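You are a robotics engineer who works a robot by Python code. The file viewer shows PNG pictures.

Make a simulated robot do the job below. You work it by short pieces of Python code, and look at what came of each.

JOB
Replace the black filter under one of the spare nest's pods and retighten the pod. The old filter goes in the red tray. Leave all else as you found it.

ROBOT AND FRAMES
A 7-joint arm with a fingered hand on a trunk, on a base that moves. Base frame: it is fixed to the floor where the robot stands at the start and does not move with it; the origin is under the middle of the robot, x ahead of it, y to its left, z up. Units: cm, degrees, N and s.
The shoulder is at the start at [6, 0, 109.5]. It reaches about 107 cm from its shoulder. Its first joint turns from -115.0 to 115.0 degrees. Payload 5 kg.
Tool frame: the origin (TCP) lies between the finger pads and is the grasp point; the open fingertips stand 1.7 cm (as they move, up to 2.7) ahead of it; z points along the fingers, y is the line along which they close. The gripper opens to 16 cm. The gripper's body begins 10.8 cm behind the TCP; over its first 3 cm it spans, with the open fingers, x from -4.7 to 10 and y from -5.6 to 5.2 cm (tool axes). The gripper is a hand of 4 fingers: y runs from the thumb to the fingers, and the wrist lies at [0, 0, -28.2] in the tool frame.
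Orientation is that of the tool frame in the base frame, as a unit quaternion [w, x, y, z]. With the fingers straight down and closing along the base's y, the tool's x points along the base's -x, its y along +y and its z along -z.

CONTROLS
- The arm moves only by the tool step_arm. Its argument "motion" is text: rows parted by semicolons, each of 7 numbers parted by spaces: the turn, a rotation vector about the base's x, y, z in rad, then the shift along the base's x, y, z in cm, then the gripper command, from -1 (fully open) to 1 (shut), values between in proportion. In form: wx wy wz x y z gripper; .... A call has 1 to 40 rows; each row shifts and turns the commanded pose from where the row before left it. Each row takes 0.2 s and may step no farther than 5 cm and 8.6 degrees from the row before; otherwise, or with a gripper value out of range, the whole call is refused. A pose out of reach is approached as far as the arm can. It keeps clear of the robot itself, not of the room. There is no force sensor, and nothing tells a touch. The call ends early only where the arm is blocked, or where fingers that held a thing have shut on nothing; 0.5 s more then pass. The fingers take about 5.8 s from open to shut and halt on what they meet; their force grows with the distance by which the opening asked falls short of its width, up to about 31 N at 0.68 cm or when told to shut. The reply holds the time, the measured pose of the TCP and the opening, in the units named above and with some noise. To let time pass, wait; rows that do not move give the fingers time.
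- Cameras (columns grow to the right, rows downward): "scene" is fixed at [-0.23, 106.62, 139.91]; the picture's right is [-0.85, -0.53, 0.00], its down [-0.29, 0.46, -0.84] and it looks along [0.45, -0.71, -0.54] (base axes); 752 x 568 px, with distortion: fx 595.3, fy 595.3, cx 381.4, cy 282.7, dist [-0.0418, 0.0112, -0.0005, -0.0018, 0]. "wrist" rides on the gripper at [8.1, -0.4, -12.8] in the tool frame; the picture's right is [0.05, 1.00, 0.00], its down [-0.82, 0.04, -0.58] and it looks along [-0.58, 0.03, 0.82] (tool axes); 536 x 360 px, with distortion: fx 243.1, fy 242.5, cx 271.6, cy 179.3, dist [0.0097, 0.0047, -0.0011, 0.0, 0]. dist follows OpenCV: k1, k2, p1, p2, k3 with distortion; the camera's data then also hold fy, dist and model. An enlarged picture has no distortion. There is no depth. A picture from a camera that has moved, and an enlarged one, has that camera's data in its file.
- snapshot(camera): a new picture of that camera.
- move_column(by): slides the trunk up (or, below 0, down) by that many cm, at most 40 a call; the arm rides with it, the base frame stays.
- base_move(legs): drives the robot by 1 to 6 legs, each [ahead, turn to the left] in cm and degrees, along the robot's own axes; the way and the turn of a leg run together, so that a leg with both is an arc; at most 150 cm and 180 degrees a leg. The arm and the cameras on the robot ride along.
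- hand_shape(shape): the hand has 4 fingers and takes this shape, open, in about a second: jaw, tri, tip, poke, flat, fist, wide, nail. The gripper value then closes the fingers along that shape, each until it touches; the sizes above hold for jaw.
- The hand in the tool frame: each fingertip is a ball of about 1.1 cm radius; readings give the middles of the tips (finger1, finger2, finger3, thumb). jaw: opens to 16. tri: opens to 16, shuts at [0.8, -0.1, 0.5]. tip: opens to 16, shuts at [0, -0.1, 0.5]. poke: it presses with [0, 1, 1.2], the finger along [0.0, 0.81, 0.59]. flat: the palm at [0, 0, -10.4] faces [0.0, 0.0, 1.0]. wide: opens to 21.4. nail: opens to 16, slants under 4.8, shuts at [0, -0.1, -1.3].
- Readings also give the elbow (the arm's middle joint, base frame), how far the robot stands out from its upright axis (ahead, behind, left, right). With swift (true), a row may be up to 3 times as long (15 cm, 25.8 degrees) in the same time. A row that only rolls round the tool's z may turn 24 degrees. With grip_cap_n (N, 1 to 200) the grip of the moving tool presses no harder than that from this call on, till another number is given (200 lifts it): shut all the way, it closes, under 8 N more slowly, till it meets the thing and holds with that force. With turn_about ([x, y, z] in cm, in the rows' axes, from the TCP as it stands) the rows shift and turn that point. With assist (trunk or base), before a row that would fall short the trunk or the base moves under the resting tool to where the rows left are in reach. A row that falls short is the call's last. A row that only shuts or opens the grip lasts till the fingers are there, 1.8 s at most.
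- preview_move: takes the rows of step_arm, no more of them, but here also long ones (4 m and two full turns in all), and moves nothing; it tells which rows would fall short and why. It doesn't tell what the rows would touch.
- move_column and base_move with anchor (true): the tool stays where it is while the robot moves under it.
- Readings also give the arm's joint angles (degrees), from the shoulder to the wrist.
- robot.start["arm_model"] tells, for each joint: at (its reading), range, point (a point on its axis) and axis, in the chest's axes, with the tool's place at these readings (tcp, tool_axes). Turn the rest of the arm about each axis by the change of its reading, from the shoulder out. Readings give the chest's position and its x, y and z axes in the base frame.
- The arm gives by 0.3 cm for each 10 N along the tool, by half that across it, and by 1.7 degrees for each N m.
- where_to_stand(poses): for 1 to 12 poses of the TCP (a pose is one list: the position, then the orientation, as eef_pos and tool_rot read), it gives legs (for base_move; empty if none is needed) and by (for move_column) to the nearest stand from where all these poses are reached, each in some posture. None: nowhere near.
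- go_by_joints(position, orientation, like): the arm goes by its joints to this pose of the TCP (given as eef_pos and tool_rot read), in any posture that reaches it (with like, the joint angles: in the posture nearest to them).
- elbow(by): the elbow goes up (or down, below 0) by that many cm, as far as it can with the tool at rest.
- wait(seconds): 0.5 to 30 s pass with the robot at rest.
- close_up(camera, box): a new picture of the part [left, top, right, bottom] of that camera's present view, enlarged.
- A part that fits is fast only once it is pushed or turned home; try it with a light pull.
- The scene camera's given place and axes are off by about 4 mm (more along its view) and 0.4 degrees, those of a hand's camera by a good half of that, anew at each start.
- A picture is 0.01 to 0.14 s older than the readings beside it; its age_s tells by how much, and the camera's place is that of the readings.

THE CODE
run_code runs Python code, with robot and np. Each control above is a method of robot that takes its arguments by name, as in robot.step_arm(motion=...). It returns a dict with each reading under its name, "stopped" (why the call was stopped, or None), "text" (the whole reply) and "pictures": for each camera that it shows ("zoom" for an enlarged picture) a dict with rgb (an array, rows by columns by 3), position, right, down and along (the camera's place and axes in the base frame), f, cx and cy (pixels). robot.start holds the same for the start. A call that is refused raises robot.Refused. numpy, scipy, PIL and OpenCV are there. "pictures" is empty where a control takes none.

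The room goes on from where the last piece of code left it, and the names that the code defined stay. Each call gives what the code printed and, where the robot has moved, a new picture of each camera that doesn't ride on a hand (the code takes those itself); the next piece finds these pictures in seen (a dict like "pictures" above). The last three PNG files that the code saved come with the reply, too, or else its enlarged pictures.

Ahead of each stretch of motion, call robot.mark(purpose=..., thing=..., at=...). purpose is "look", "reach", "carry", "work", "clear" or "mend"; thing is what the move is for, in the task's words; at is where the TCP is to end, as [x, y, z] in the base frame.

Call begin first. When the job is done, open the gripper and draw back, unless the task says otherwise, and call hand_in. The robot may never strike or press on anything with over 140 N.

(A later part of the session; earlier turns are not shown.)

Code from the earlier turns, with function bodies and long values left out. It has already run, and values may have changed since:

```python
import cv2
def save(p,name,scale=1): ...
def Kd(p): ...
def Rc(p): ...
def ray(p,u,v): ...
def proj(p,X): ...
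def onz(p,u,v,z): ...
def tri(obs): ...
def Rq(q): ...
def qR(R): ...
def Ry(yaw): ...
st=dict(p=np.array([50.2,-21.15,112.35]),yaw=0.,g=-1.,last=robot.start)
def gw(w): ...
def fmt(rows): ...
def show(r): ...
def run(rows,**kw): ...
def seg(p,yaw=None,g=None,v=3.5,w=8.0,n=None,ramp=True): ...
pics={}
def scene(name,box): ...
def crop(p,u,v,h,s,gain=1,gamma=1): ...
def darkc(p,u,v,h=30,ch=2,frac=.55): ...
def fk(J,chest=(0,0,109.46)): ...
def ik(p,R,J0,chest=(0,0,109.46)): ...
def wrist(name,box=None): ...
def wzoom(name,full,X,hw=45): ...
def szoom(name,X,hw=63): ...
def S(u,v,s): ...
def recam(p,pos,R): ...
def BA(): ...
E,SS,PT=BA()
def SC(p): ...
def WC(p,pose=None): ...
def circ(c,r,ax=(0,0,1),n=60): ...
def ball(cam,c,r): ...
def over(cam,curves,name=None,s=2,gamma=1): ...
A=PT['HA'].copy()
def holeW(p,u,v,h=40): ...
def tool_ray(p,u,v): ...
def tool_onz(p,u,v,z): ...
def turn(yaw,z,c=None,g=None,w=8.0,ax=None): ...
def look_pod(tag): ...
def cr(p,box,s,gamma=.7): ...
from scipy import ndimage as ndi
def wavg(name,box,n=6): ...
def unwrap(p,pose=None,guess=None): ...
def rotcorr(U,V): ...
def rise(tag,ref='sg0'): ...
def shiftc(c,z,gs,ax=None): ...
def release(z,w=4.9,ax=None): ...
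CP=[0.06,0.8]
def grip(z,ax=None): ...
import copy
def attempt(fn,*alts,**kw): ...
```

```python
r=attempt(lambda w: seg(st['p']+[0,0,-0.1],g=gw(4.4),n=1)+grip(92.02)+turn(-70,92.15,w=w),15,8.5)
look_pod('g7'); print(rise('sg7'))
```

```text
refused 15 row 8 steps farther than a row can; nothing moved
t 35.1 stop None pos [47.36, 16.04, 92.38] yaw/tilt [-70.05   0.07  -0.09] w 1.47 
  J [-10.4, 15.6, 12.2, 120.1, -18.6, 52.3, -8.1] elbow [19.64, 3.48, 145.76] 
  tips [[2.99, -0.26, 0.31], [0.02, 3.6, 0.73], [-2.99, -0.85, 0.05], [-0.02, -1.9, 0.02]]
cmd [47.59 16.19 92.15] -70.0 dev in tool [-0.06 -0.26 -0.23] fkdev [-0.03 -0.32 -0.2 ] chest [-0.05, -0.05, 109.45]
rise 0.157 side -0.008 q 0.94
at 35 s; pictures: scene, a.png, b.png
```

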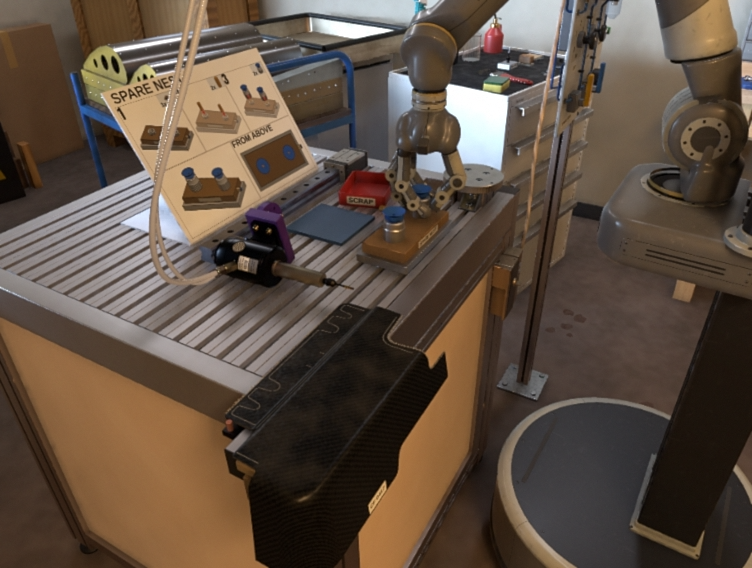

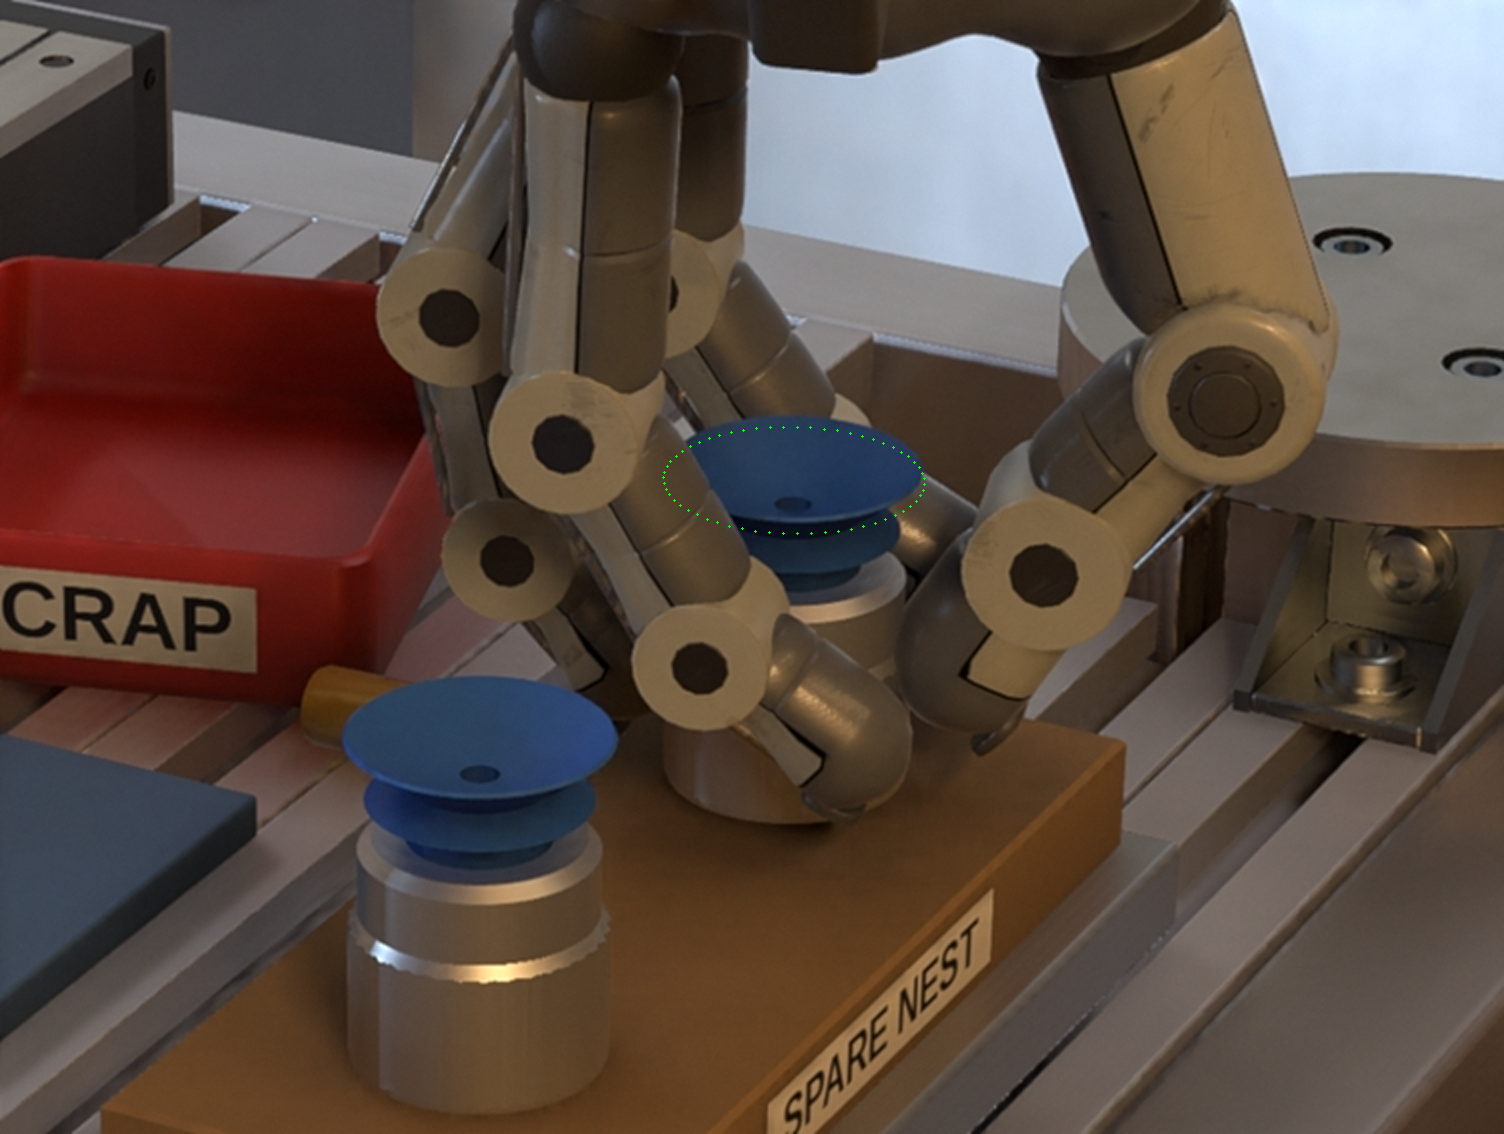

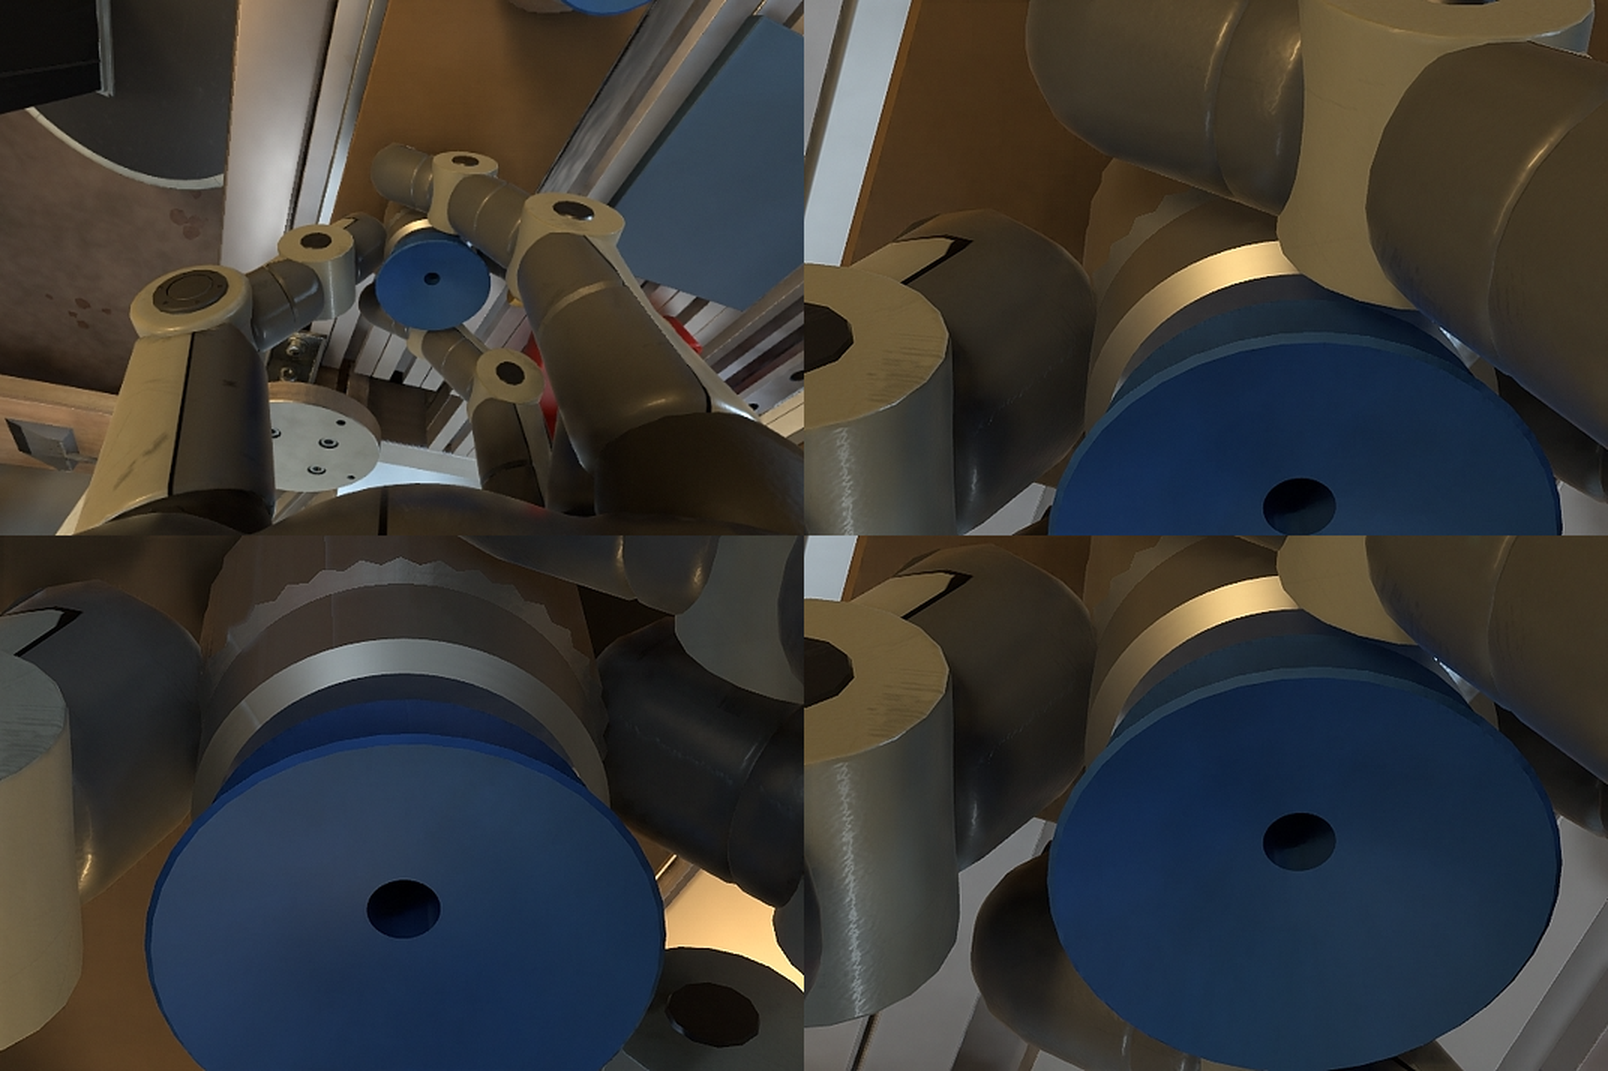

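```python
r=run(turn(-53,92.2,c=[0.08,1.08],w=8.5)+turn(104,92.48,w=8.5))
look_pod('g8'); print(rise('sg8'))
```

```text
t 39.7 stop None pos [49.37, 16.84, 92.53] yaw/tilt [104.22   0.25   0.05] w 1.32 
  J [16.7, 23.3, 44.5, 116.2, -36.8, 57.2, -169.6] elbow [23.95, -2.5, 144.02] 
  tips [[2.97, -0.15, 0.35], [-0.03, 3.72, 0.66], [-2.99, -0.99, -0.06], [0.04, -1.82, 0.21]]
cmd [49.35 16.85 92.48] 104.0 dev in tool [ 0.02 -0.02 -0.05] fkdev [-0.08  0.04 -0.08] chest [-0.01, -0.01, 109.43]
rise 0.810 side 0.129 q 0.48
at 40 s; pictures: scene, a.png, b.png
```

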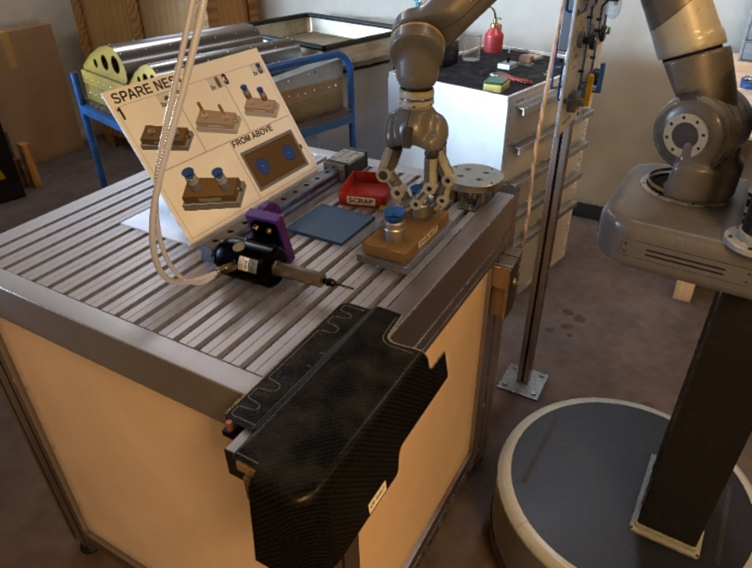

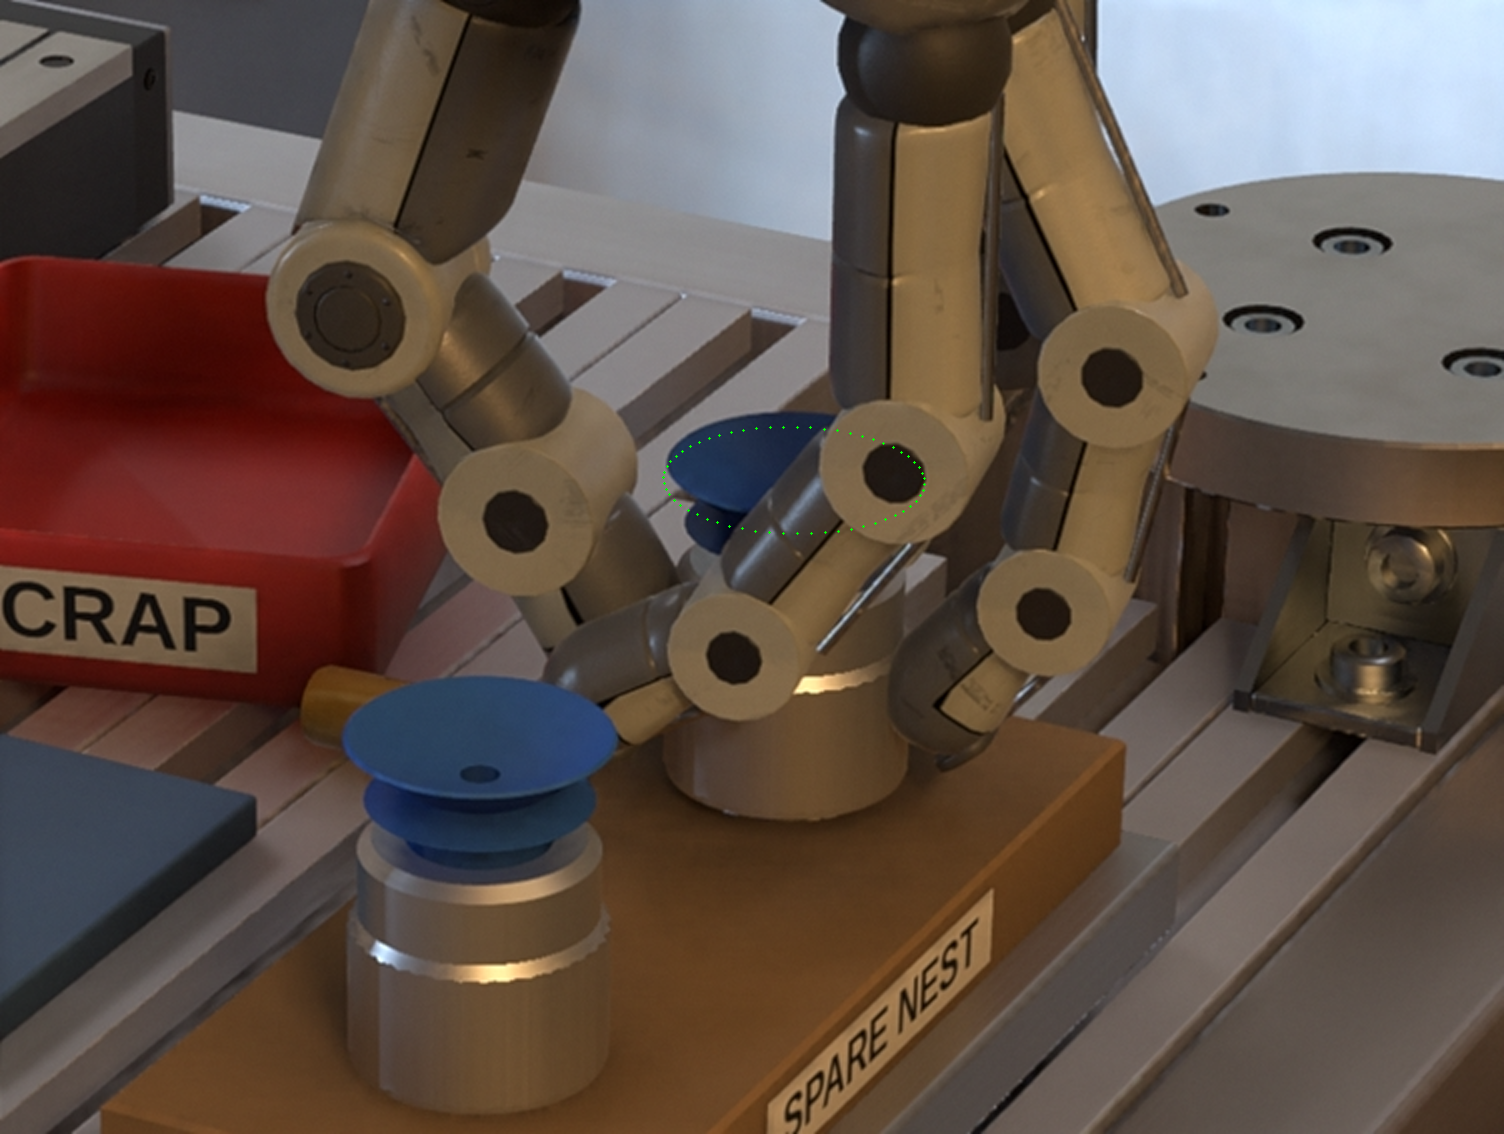

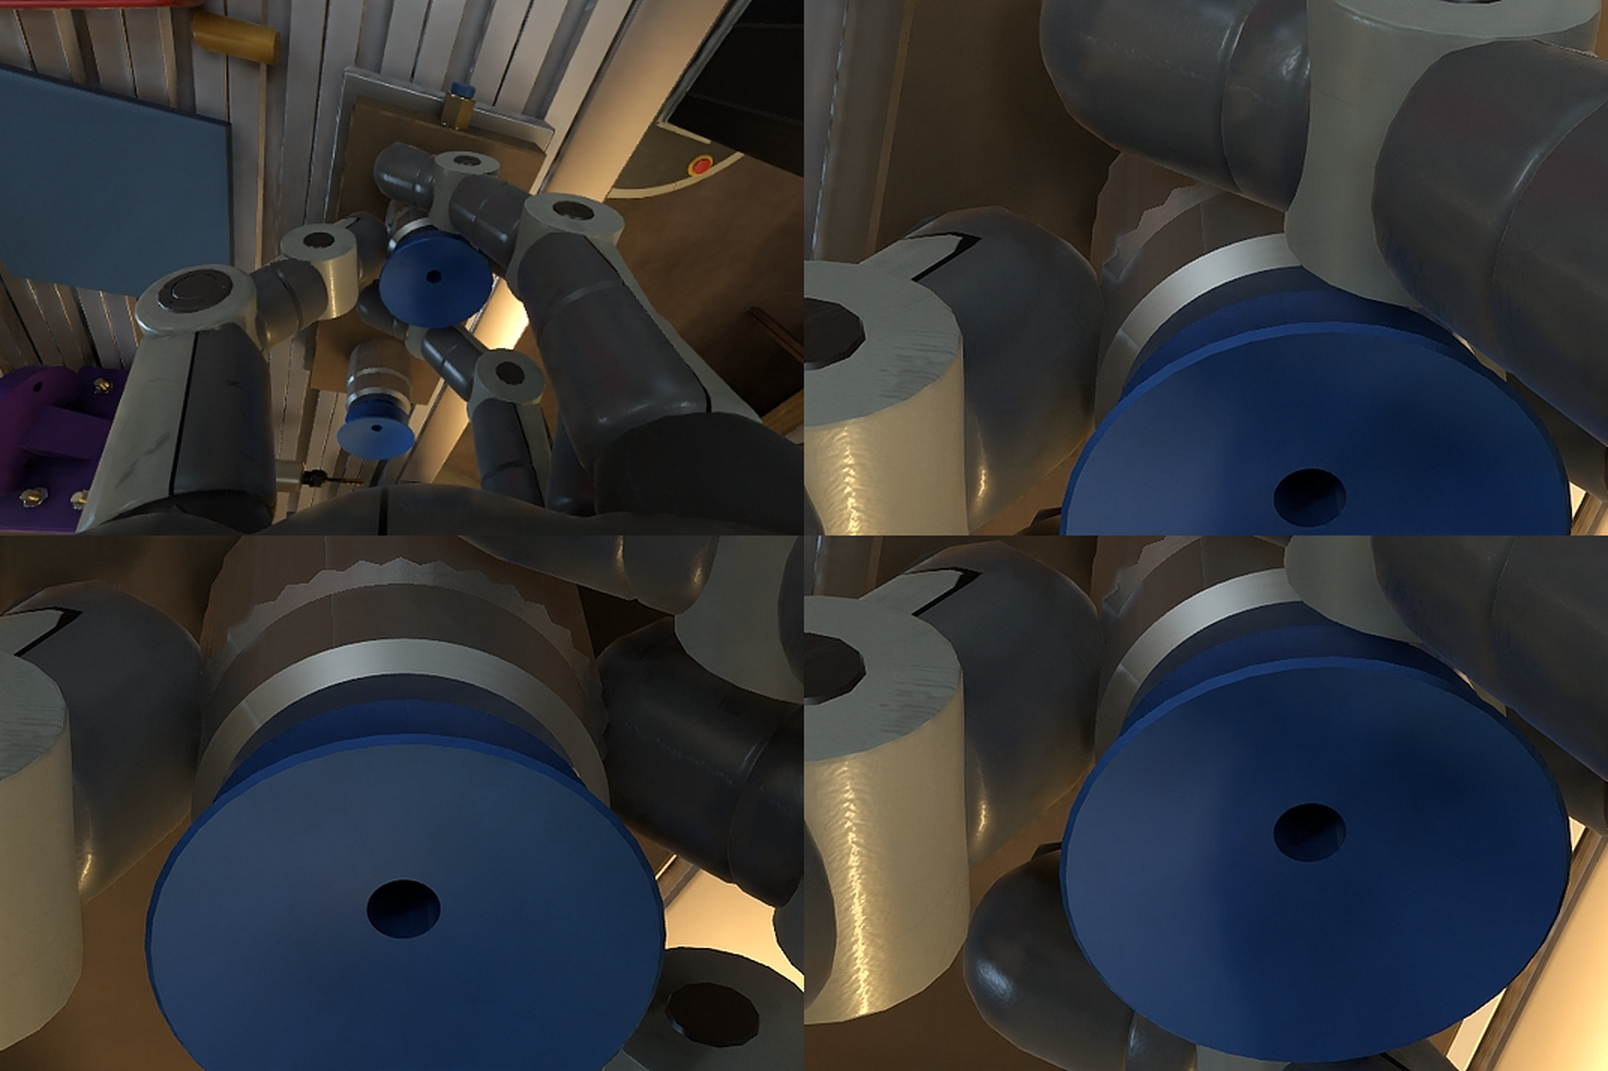

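```python
def rise2(tag,ref='sg0'):
    o=[]
    for t in (ref,tag):
        im=np.asarray(pics[t]['rgb']).astype(float)[120:245,376:404]; s=((im[...,2]-im[...,0])/(im[...,2]+im[...,0]+1)).mean(1)
        i=int(np.argmax(s>0.15)); o.append(i-(s[i]-.15)/(s[i]-s[i-1]))
    c=SC(pics[ref]); k=(proj(c,PT['HA']+[0,0,1])-proj(c,PT['HA']))[0,1]
    return round((o[1]-o[0])/k,3)
print([rise2('sg%d'%i) for i in range(3,9)])
robot.mark(purpose='work',thing='pod (unscrew)',at=[48.32,16.52,92.7])
r=run(release(92.15)+turn(-250,92.15,w=23.7))
zoff=(r['eef_pos'][2]+fk(r['joint angles'],r['chest position'])[0][2]-0.06)/2-92.15; print('zoff',zoff)
def grip2(z,w=2.5,ax=None): return seg(st['p'],g=gw(3.8),n=1)+shiftc([0.06,(3.7-w)/2],z,[gw(w)]*3,ax)
r=run(grip2(92.15)+turn(-233,92.3,w=8.5)+turn(-63,92.42,w=8.5))
look_pod('g9'); print(rise('sg9'),rise2('sg9'))
```

```text
[np.float64(0.041), np.float64(0.091), np.float64(0.1), np.float64(0.106), np.float64(0.171), np.float64(0.229)]
t 45.0 stop None pos [48.39, 16.55, 92.35] yaw/tilt [109.79  -0.13   0.19] w 5.04 
  J [-37.7, 17.1, -18.5, 118.4, -6.3, 53.1, 160.8] elbow [18.65, 8.12, 145.23] 
  tips [[3.04, 3.52, 0.64], [-0.03, 3.43, 0.57], [-3.01, 3.41, 0.62], [-0.02, -3.71, 0.38]]
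zoff 0.20869801138069022
t 51.1 stop None pos [48.08, 16.27, 92.69] yaw/tilt [-62.77  -0.31   0.08] w 2.77 
  J [-10.0, 15.6, 12.4, 119.3, -18.7, 52.6, -15.6] elbow [19.87, 3.23, 145.49] 
  tips [[2.99, 1.74, 0.35], [-0.03, 3.09, 0.83], [-3.04, 1.91, 0.43], [0.08, -2.56, 0.37]]
cmd [47.81 16.19 92.42] -63.0 dev in tool [-0.05  0.28 -0.27] fkdev [-0.18  0.16 -0.38] chest [0.04, -0.06, 109.46]
rise 0.318 side 0.000 q 0.98 0.318
at 51 s; pictures: scene, a.png, b.png
```

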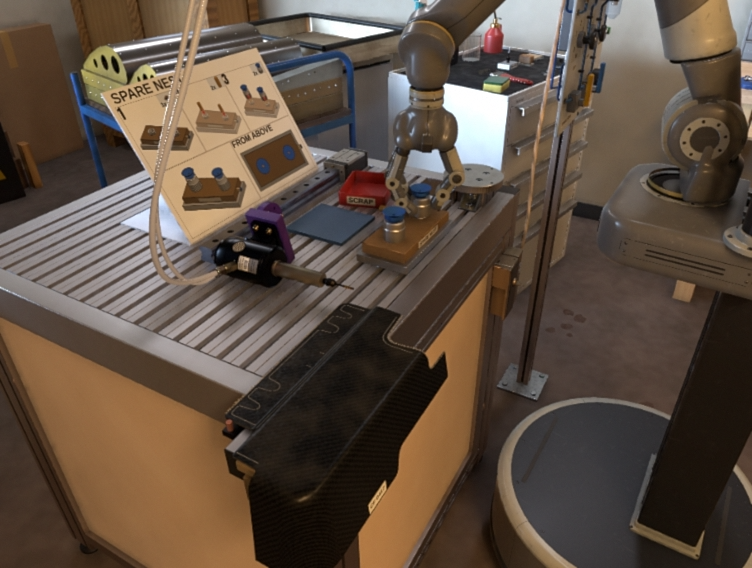

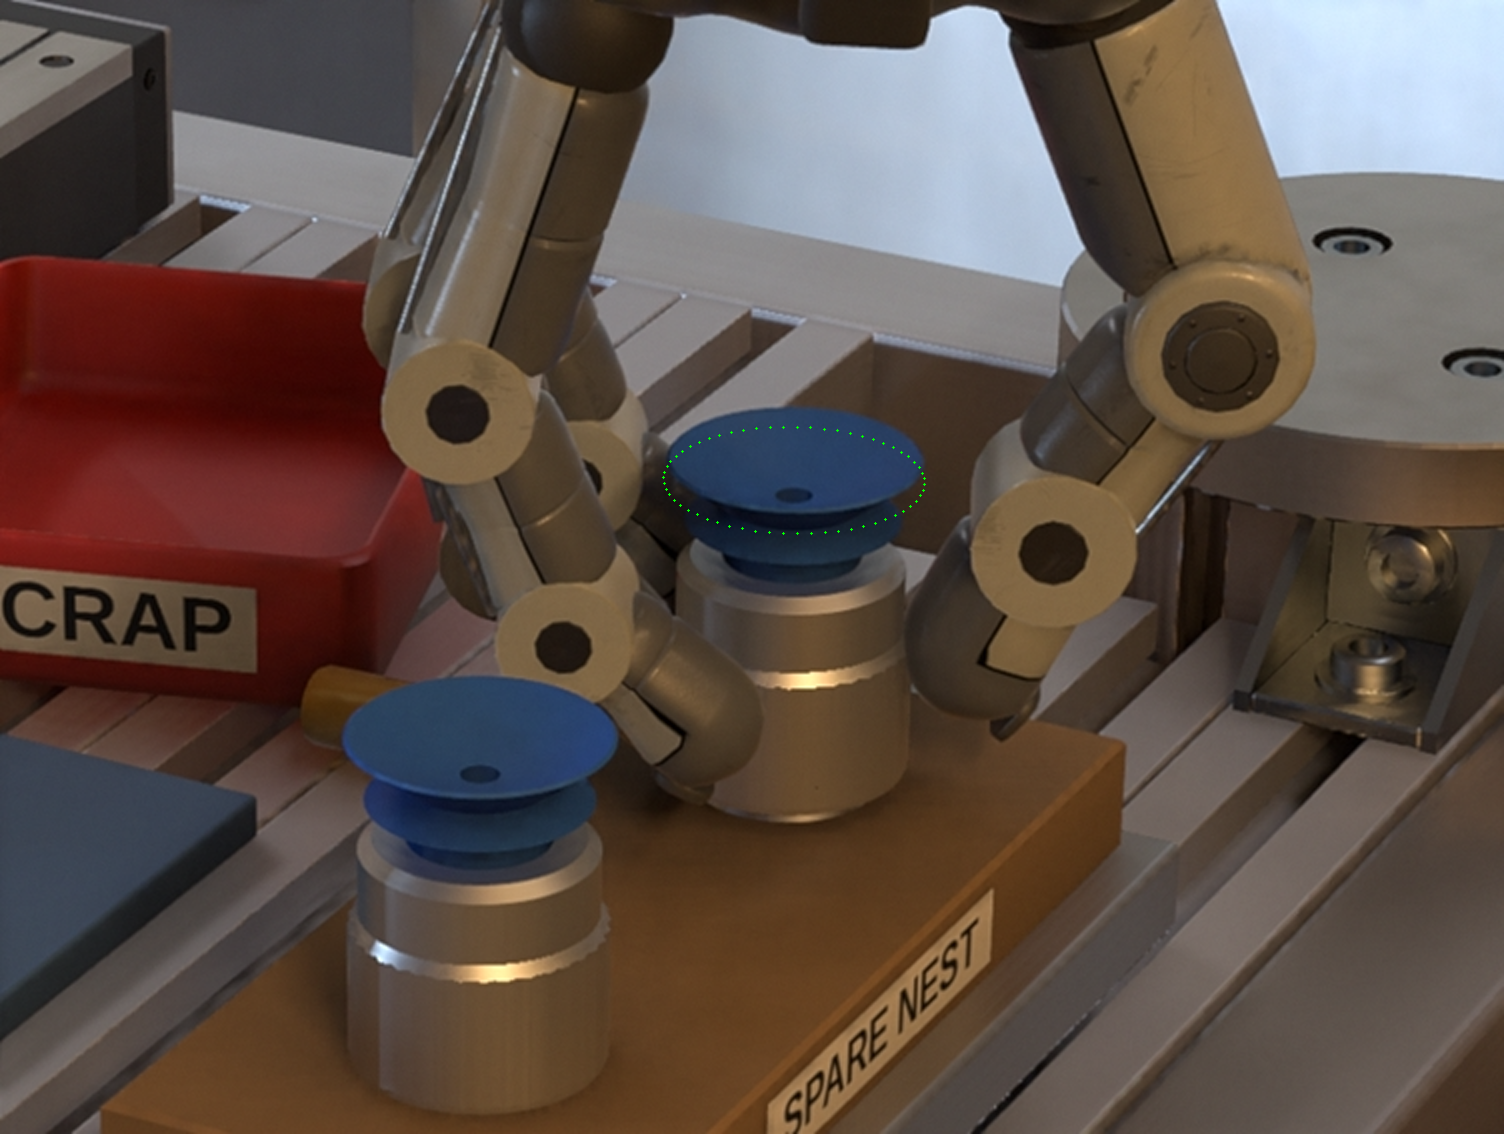

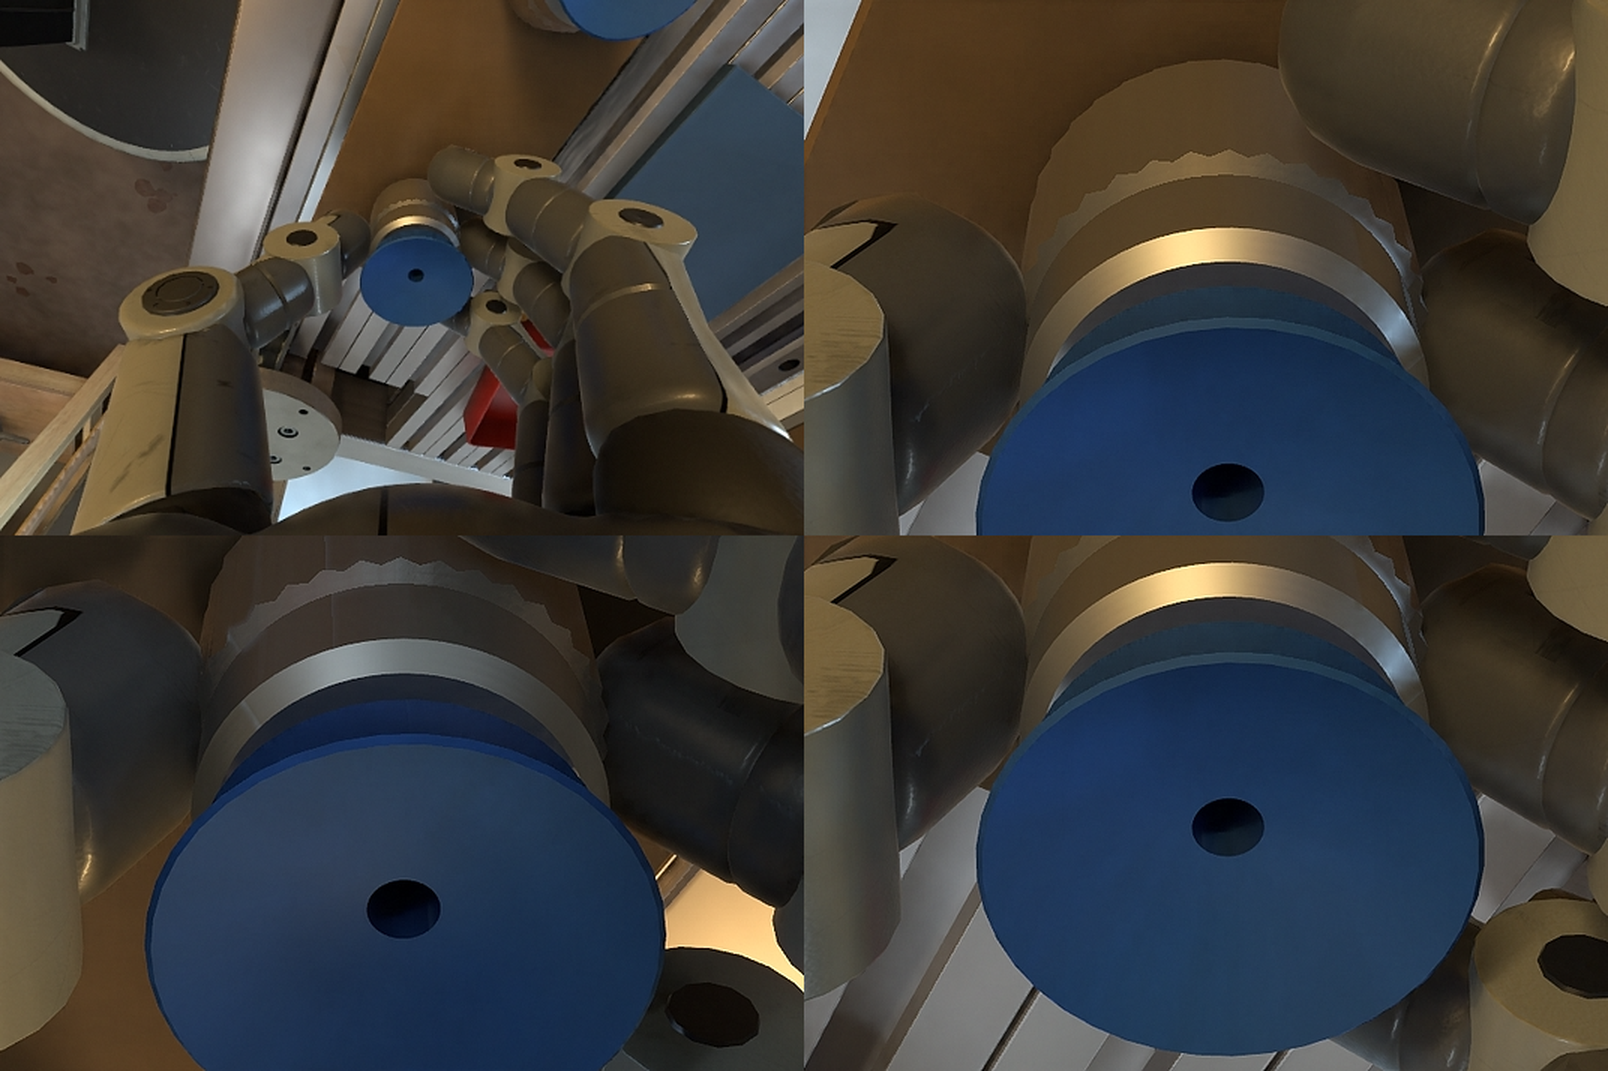

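```python
st['p']=st['p']+[0,0,0.28]
r=run(turn(-46,92.8,c=[0.12,0.42],w=8.5)+turn(104,93.05,w=8.5))
look_pod('g10'); print(rise('sg10'),rise2('sg10')); print(r['text'])
```

```text
t 55.6 stop None pos [48.51, 16.8, 93.03] yaw/tilt [103.97  -0.07   0.09] w 2.63 
  J [14.7, 20.8, 41.6, 117.5, -33.3, 56.1, -171.4] elbow [22.61, -1.75, 144.25] 
  tips [[2.98, 1.82, 0.52], [0.05, 2.97, 0.79], [-2.99, 2.0, 0.45], [0.08, -2.56, 0.37]]
cmd [48.7  16.73 93.05] 104.0 dev in tool [-0.11  0.17  0.02] fkdev [0.02 0.11 0.1 ] chest [-0.01, -0.09, 109.43]
rise 0.386 side 0.004 q 0.97 0.388
time: 55.6
eef_pos: [48.51, 16.8, 93.03]
tool_rot: [-0.001, 0.788, -0.616, 0.0]
grip_width: 2.63
shape: jaw
fingertips: [[2.98, 1.82, 0.52], [0.05, 2.97, 0.79], [-2.99, 2.0, 0.45], [0.08, -2.56, 0.37]]
joint angles: [14.7, 20.8, 41.6, 117.5, -33.3, 56.1, -171.4]
elbow: [22.61, -1.75, 144.25]
joints allow a turn about the tool's z of: [360.0, -20.0]
trunk travel left (down, up): [-70.4, 28.6]
robot x, y, heading: [0.06, 0.08, -0.1]
stands out: [56.7, 30.2, 34.5, 34.5]
chest position: [-0.01, -0.09, 109.43]
chest axes: [[1.0, 0.0001, 0.0], [-0.0001, 1.0, -0.0003], [0.0, 0.0003, 1.0]]
at 56 s; pictures: scene, a.png, b.png
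```

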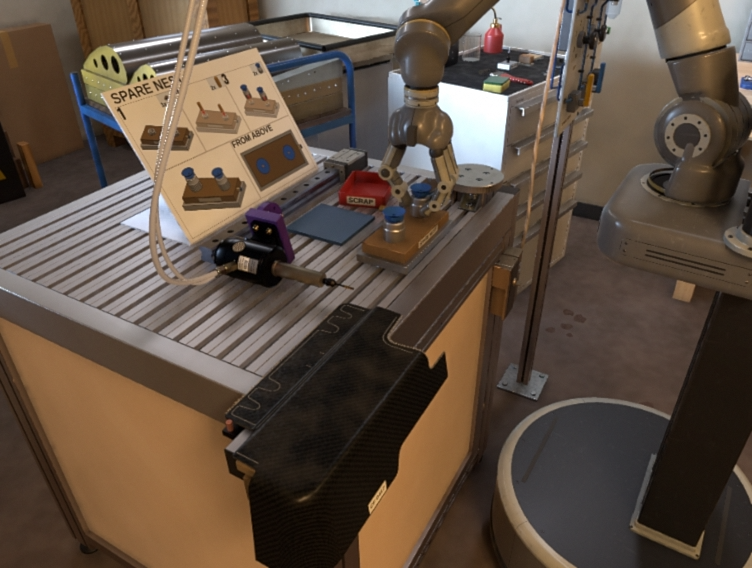

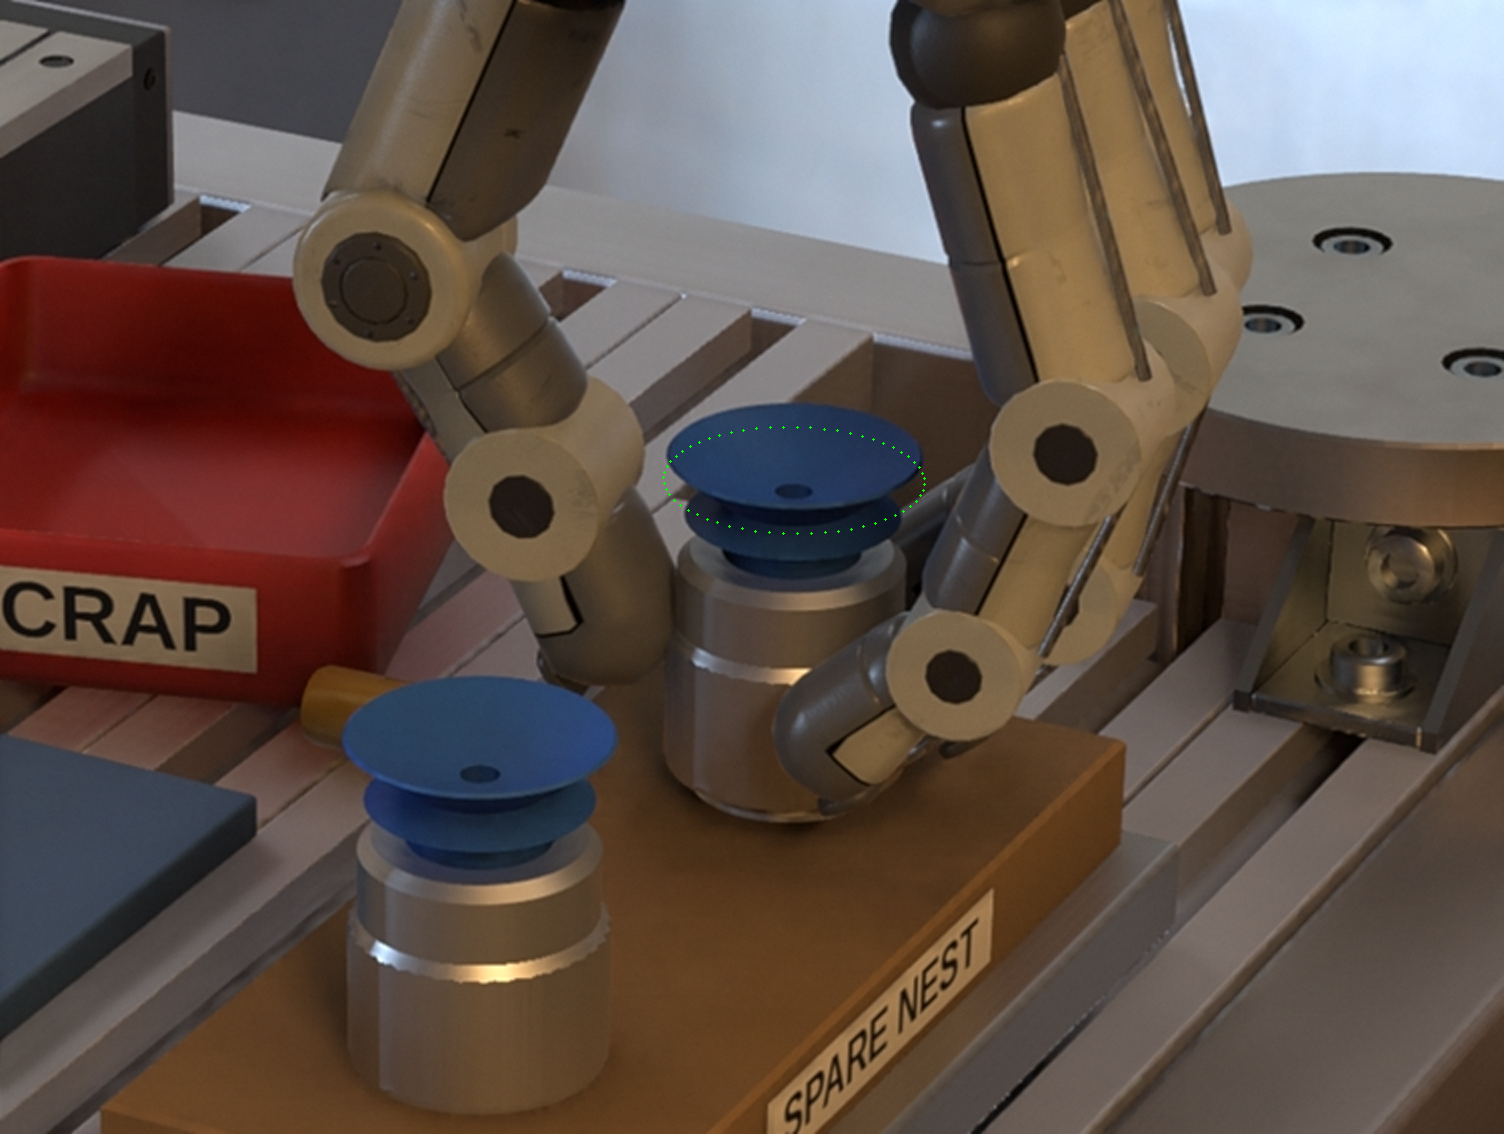

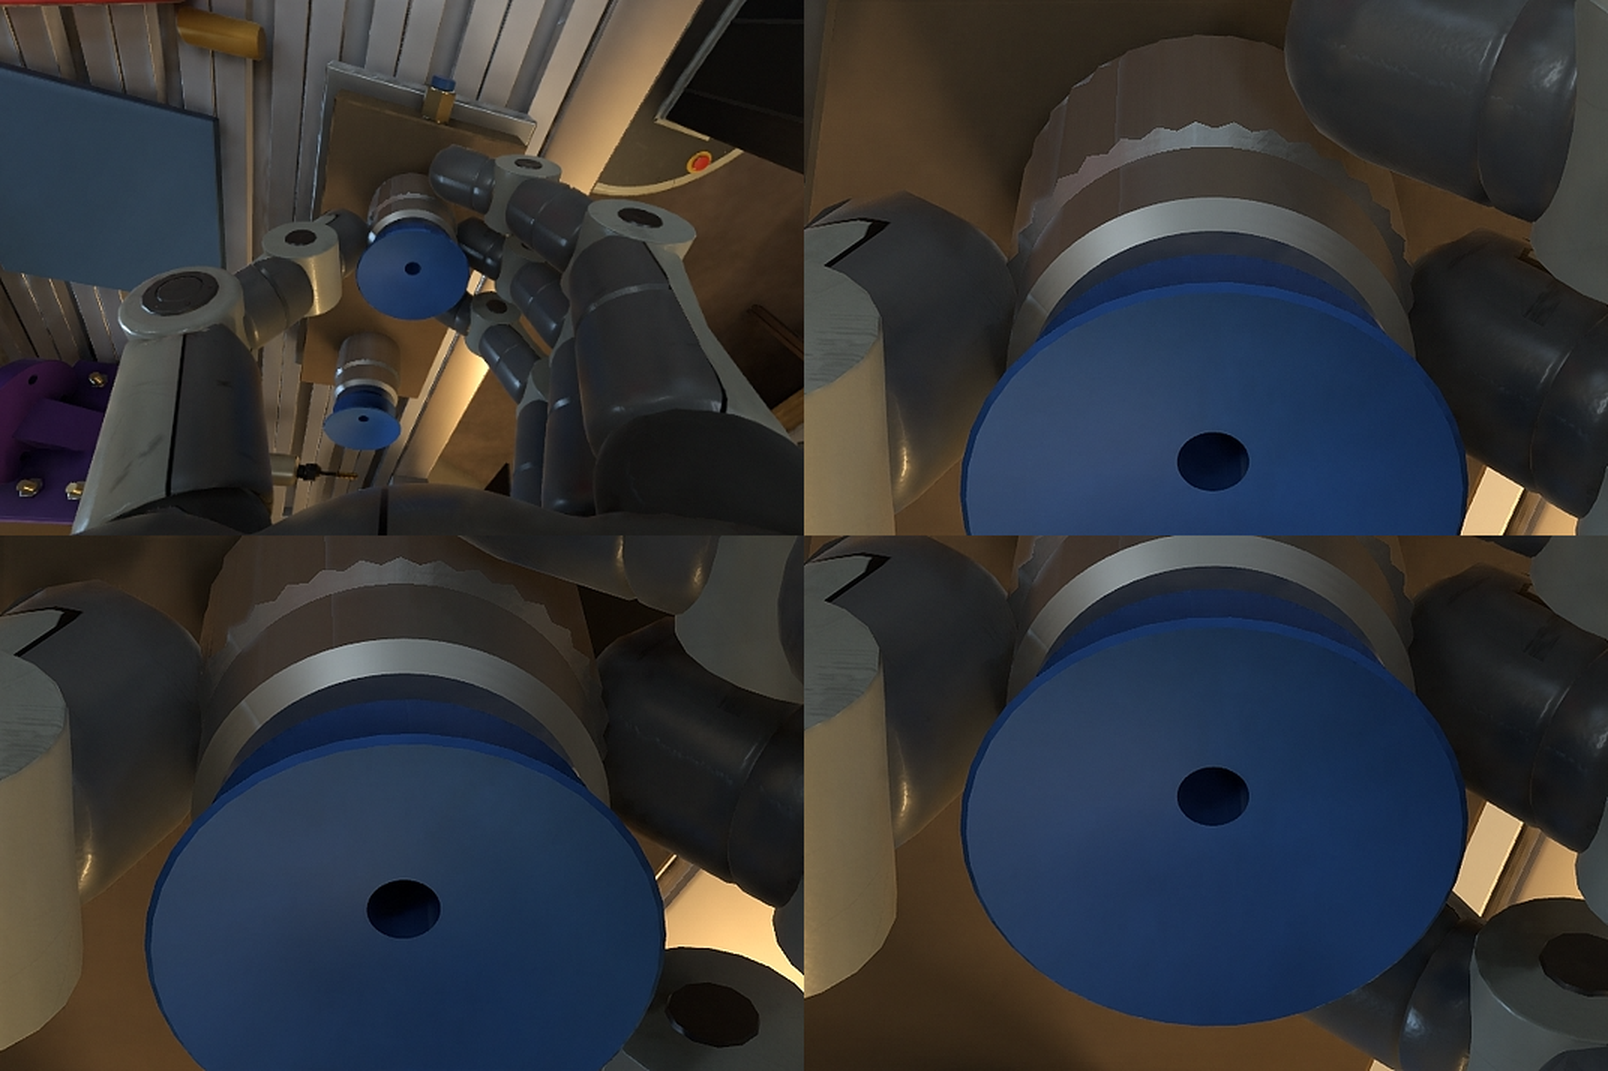

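```python
def meas(r=None):
    r=r or st['last']; M=np.array(r['chest axes']).T
    q=np.array(r['chest position'])+M@fk(r['joint angles'],(0,0,0))[0]-[0,0,0.05]
    return (np.array(r['eef_pos'])+q)/2
def pod_c(zrel=2.25):
    H=wrist('tmpH',[214,140,334,220]); q=dict(H); im=np.asarray(H['rgb']).astype(float)
    sub=ndi.gaussian_filter(np.log(im[...,2]+5),9)-ndi.gaussian_filter(np.log(im[...,2]+5),28); sub=sub[140:250,200:370]
    v,u=np.unravel_index(sub.argmin(),sub.shape); q['rgb']=np.repeat(im[:,:,1:2],3,2)
    h=darkc(q,u+200,v+140,45,frac=.78); return tool_onz(H,*h,-zrel),np.round(h,1)
robot.mark(purpose='work',thing='pod (unscrew)',at=[48.32,16.52,92.7])
r=run(shiftc([0,0],93.0,[gw(3.4),gw(4.0)])+seg(st['p'],g=gw(4.9),n=1)+turn(-250,93.0,w=23.7)+seg([*A[:2],92.35],n=1))
print('free',meas()-st['p'],pod_c(2.43))
r=run(seg(st['p'],g=gw(3.8),n=1)+shiftc([0.0,0.7],92.35,[gw(1.8)]*4))
print('held',meas()-st['p'],pod_c(2.43))
```

```text
t 60.3 stop None pos [48.27, 16.6, 92.26] yaw/tilt [109.38   0.    -0.  ] w 4.92 
  J [-38.2, 17.3, -18.9, 118.4, -6.3, 53.1, 161.1] elbow [18.76, 8.23, 145.33] 
  tips [[2.97, 3.39, 0.64], [0.01, 3.47, 0.65], [-3.05, 3.47, 0.62], [-0.04, -3.75, 0.36]]
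free [-0.07  0.02 -0.1 ] (array([ 0.01,  0.04, -2.43]), array([248.4, 212.4]))
t 62.2 stop None pos [48.88, 16.82, 92.34] yaw/tilt [109.79   0.45  -0.24] w 2.42 
  J [-37.9, 18.3, -18.8, 116.8, -6.4, 54.2, 160.3] elbow [19.25, 8.59, 144.83] 
  tips [[2.97, 0.93, 0.14], [-0.01, 3.22, 0.73], [-2.91, 0.93, 0.2], [-0.01, -2.21, 0.3]]
held [-0.06 -0.   -0.02] (array([ 0.01,  0.7 , -2.43]), array([303. , 214.4]))
at 62 s; pictures: scene, 116_zoom.png, 118_zoom.png
```

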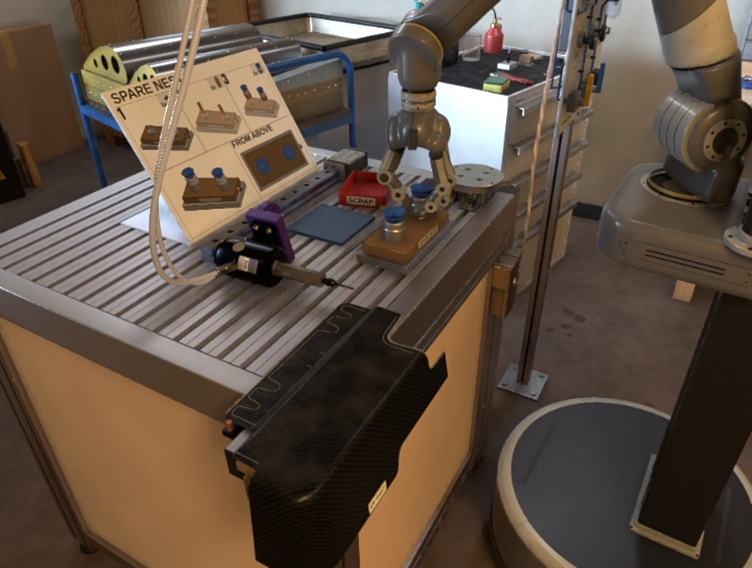

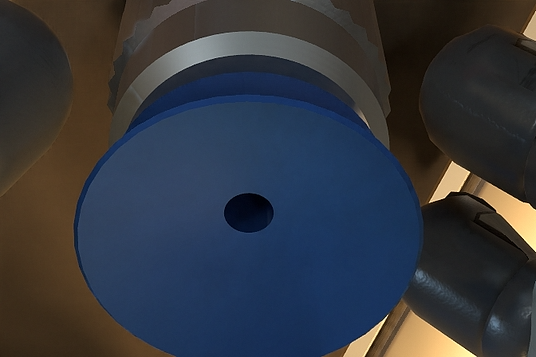

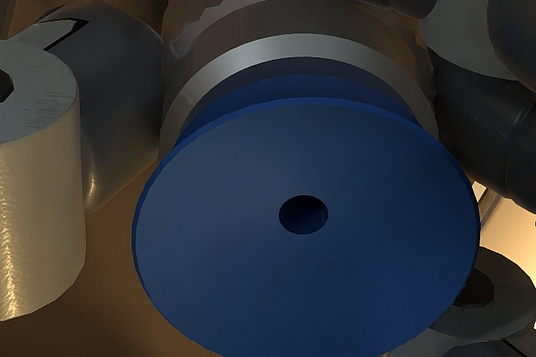

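```python
r=run(turn(-233,92.55,c=[0,0.75],w=8.5)+turn(-63,92.68,w=8.5))
look_pod('g11'); print(rise('sg11'),rise2('sg11'),pod_c(2.35))
```

```text
t 67.1 stop None pos [47.71, 16.18, 92.82] yaw/tilt [-62.93  -0.22   0.14] w 2.15 
  J [-10.3, 15.3, 12.2, 119.6, -18.5, 52.8, -15.8] elbow [19.46, 3.21, 145.76] 
  tips [[2.97, 1.13, 0.31], [0.03, 3.35, 0.76], [-2.98, 1.25, 0.31], [0.02, -2.28, 0.4]]
cmd [47.65 16.18 92.68] -63.0 dev in tool [-0.02  0.06 -0.14] fkdev [-0.11 -0.02 -0.15] chest [0.01, -0.12, 109.43]
rise 0.496 side 0.027 q 0.98 0.601 (array([ 0.31,  0.68, -2.35]), array([303.2, 190.8]))
at 67 s; pictures: scene, a.png, b.png
```

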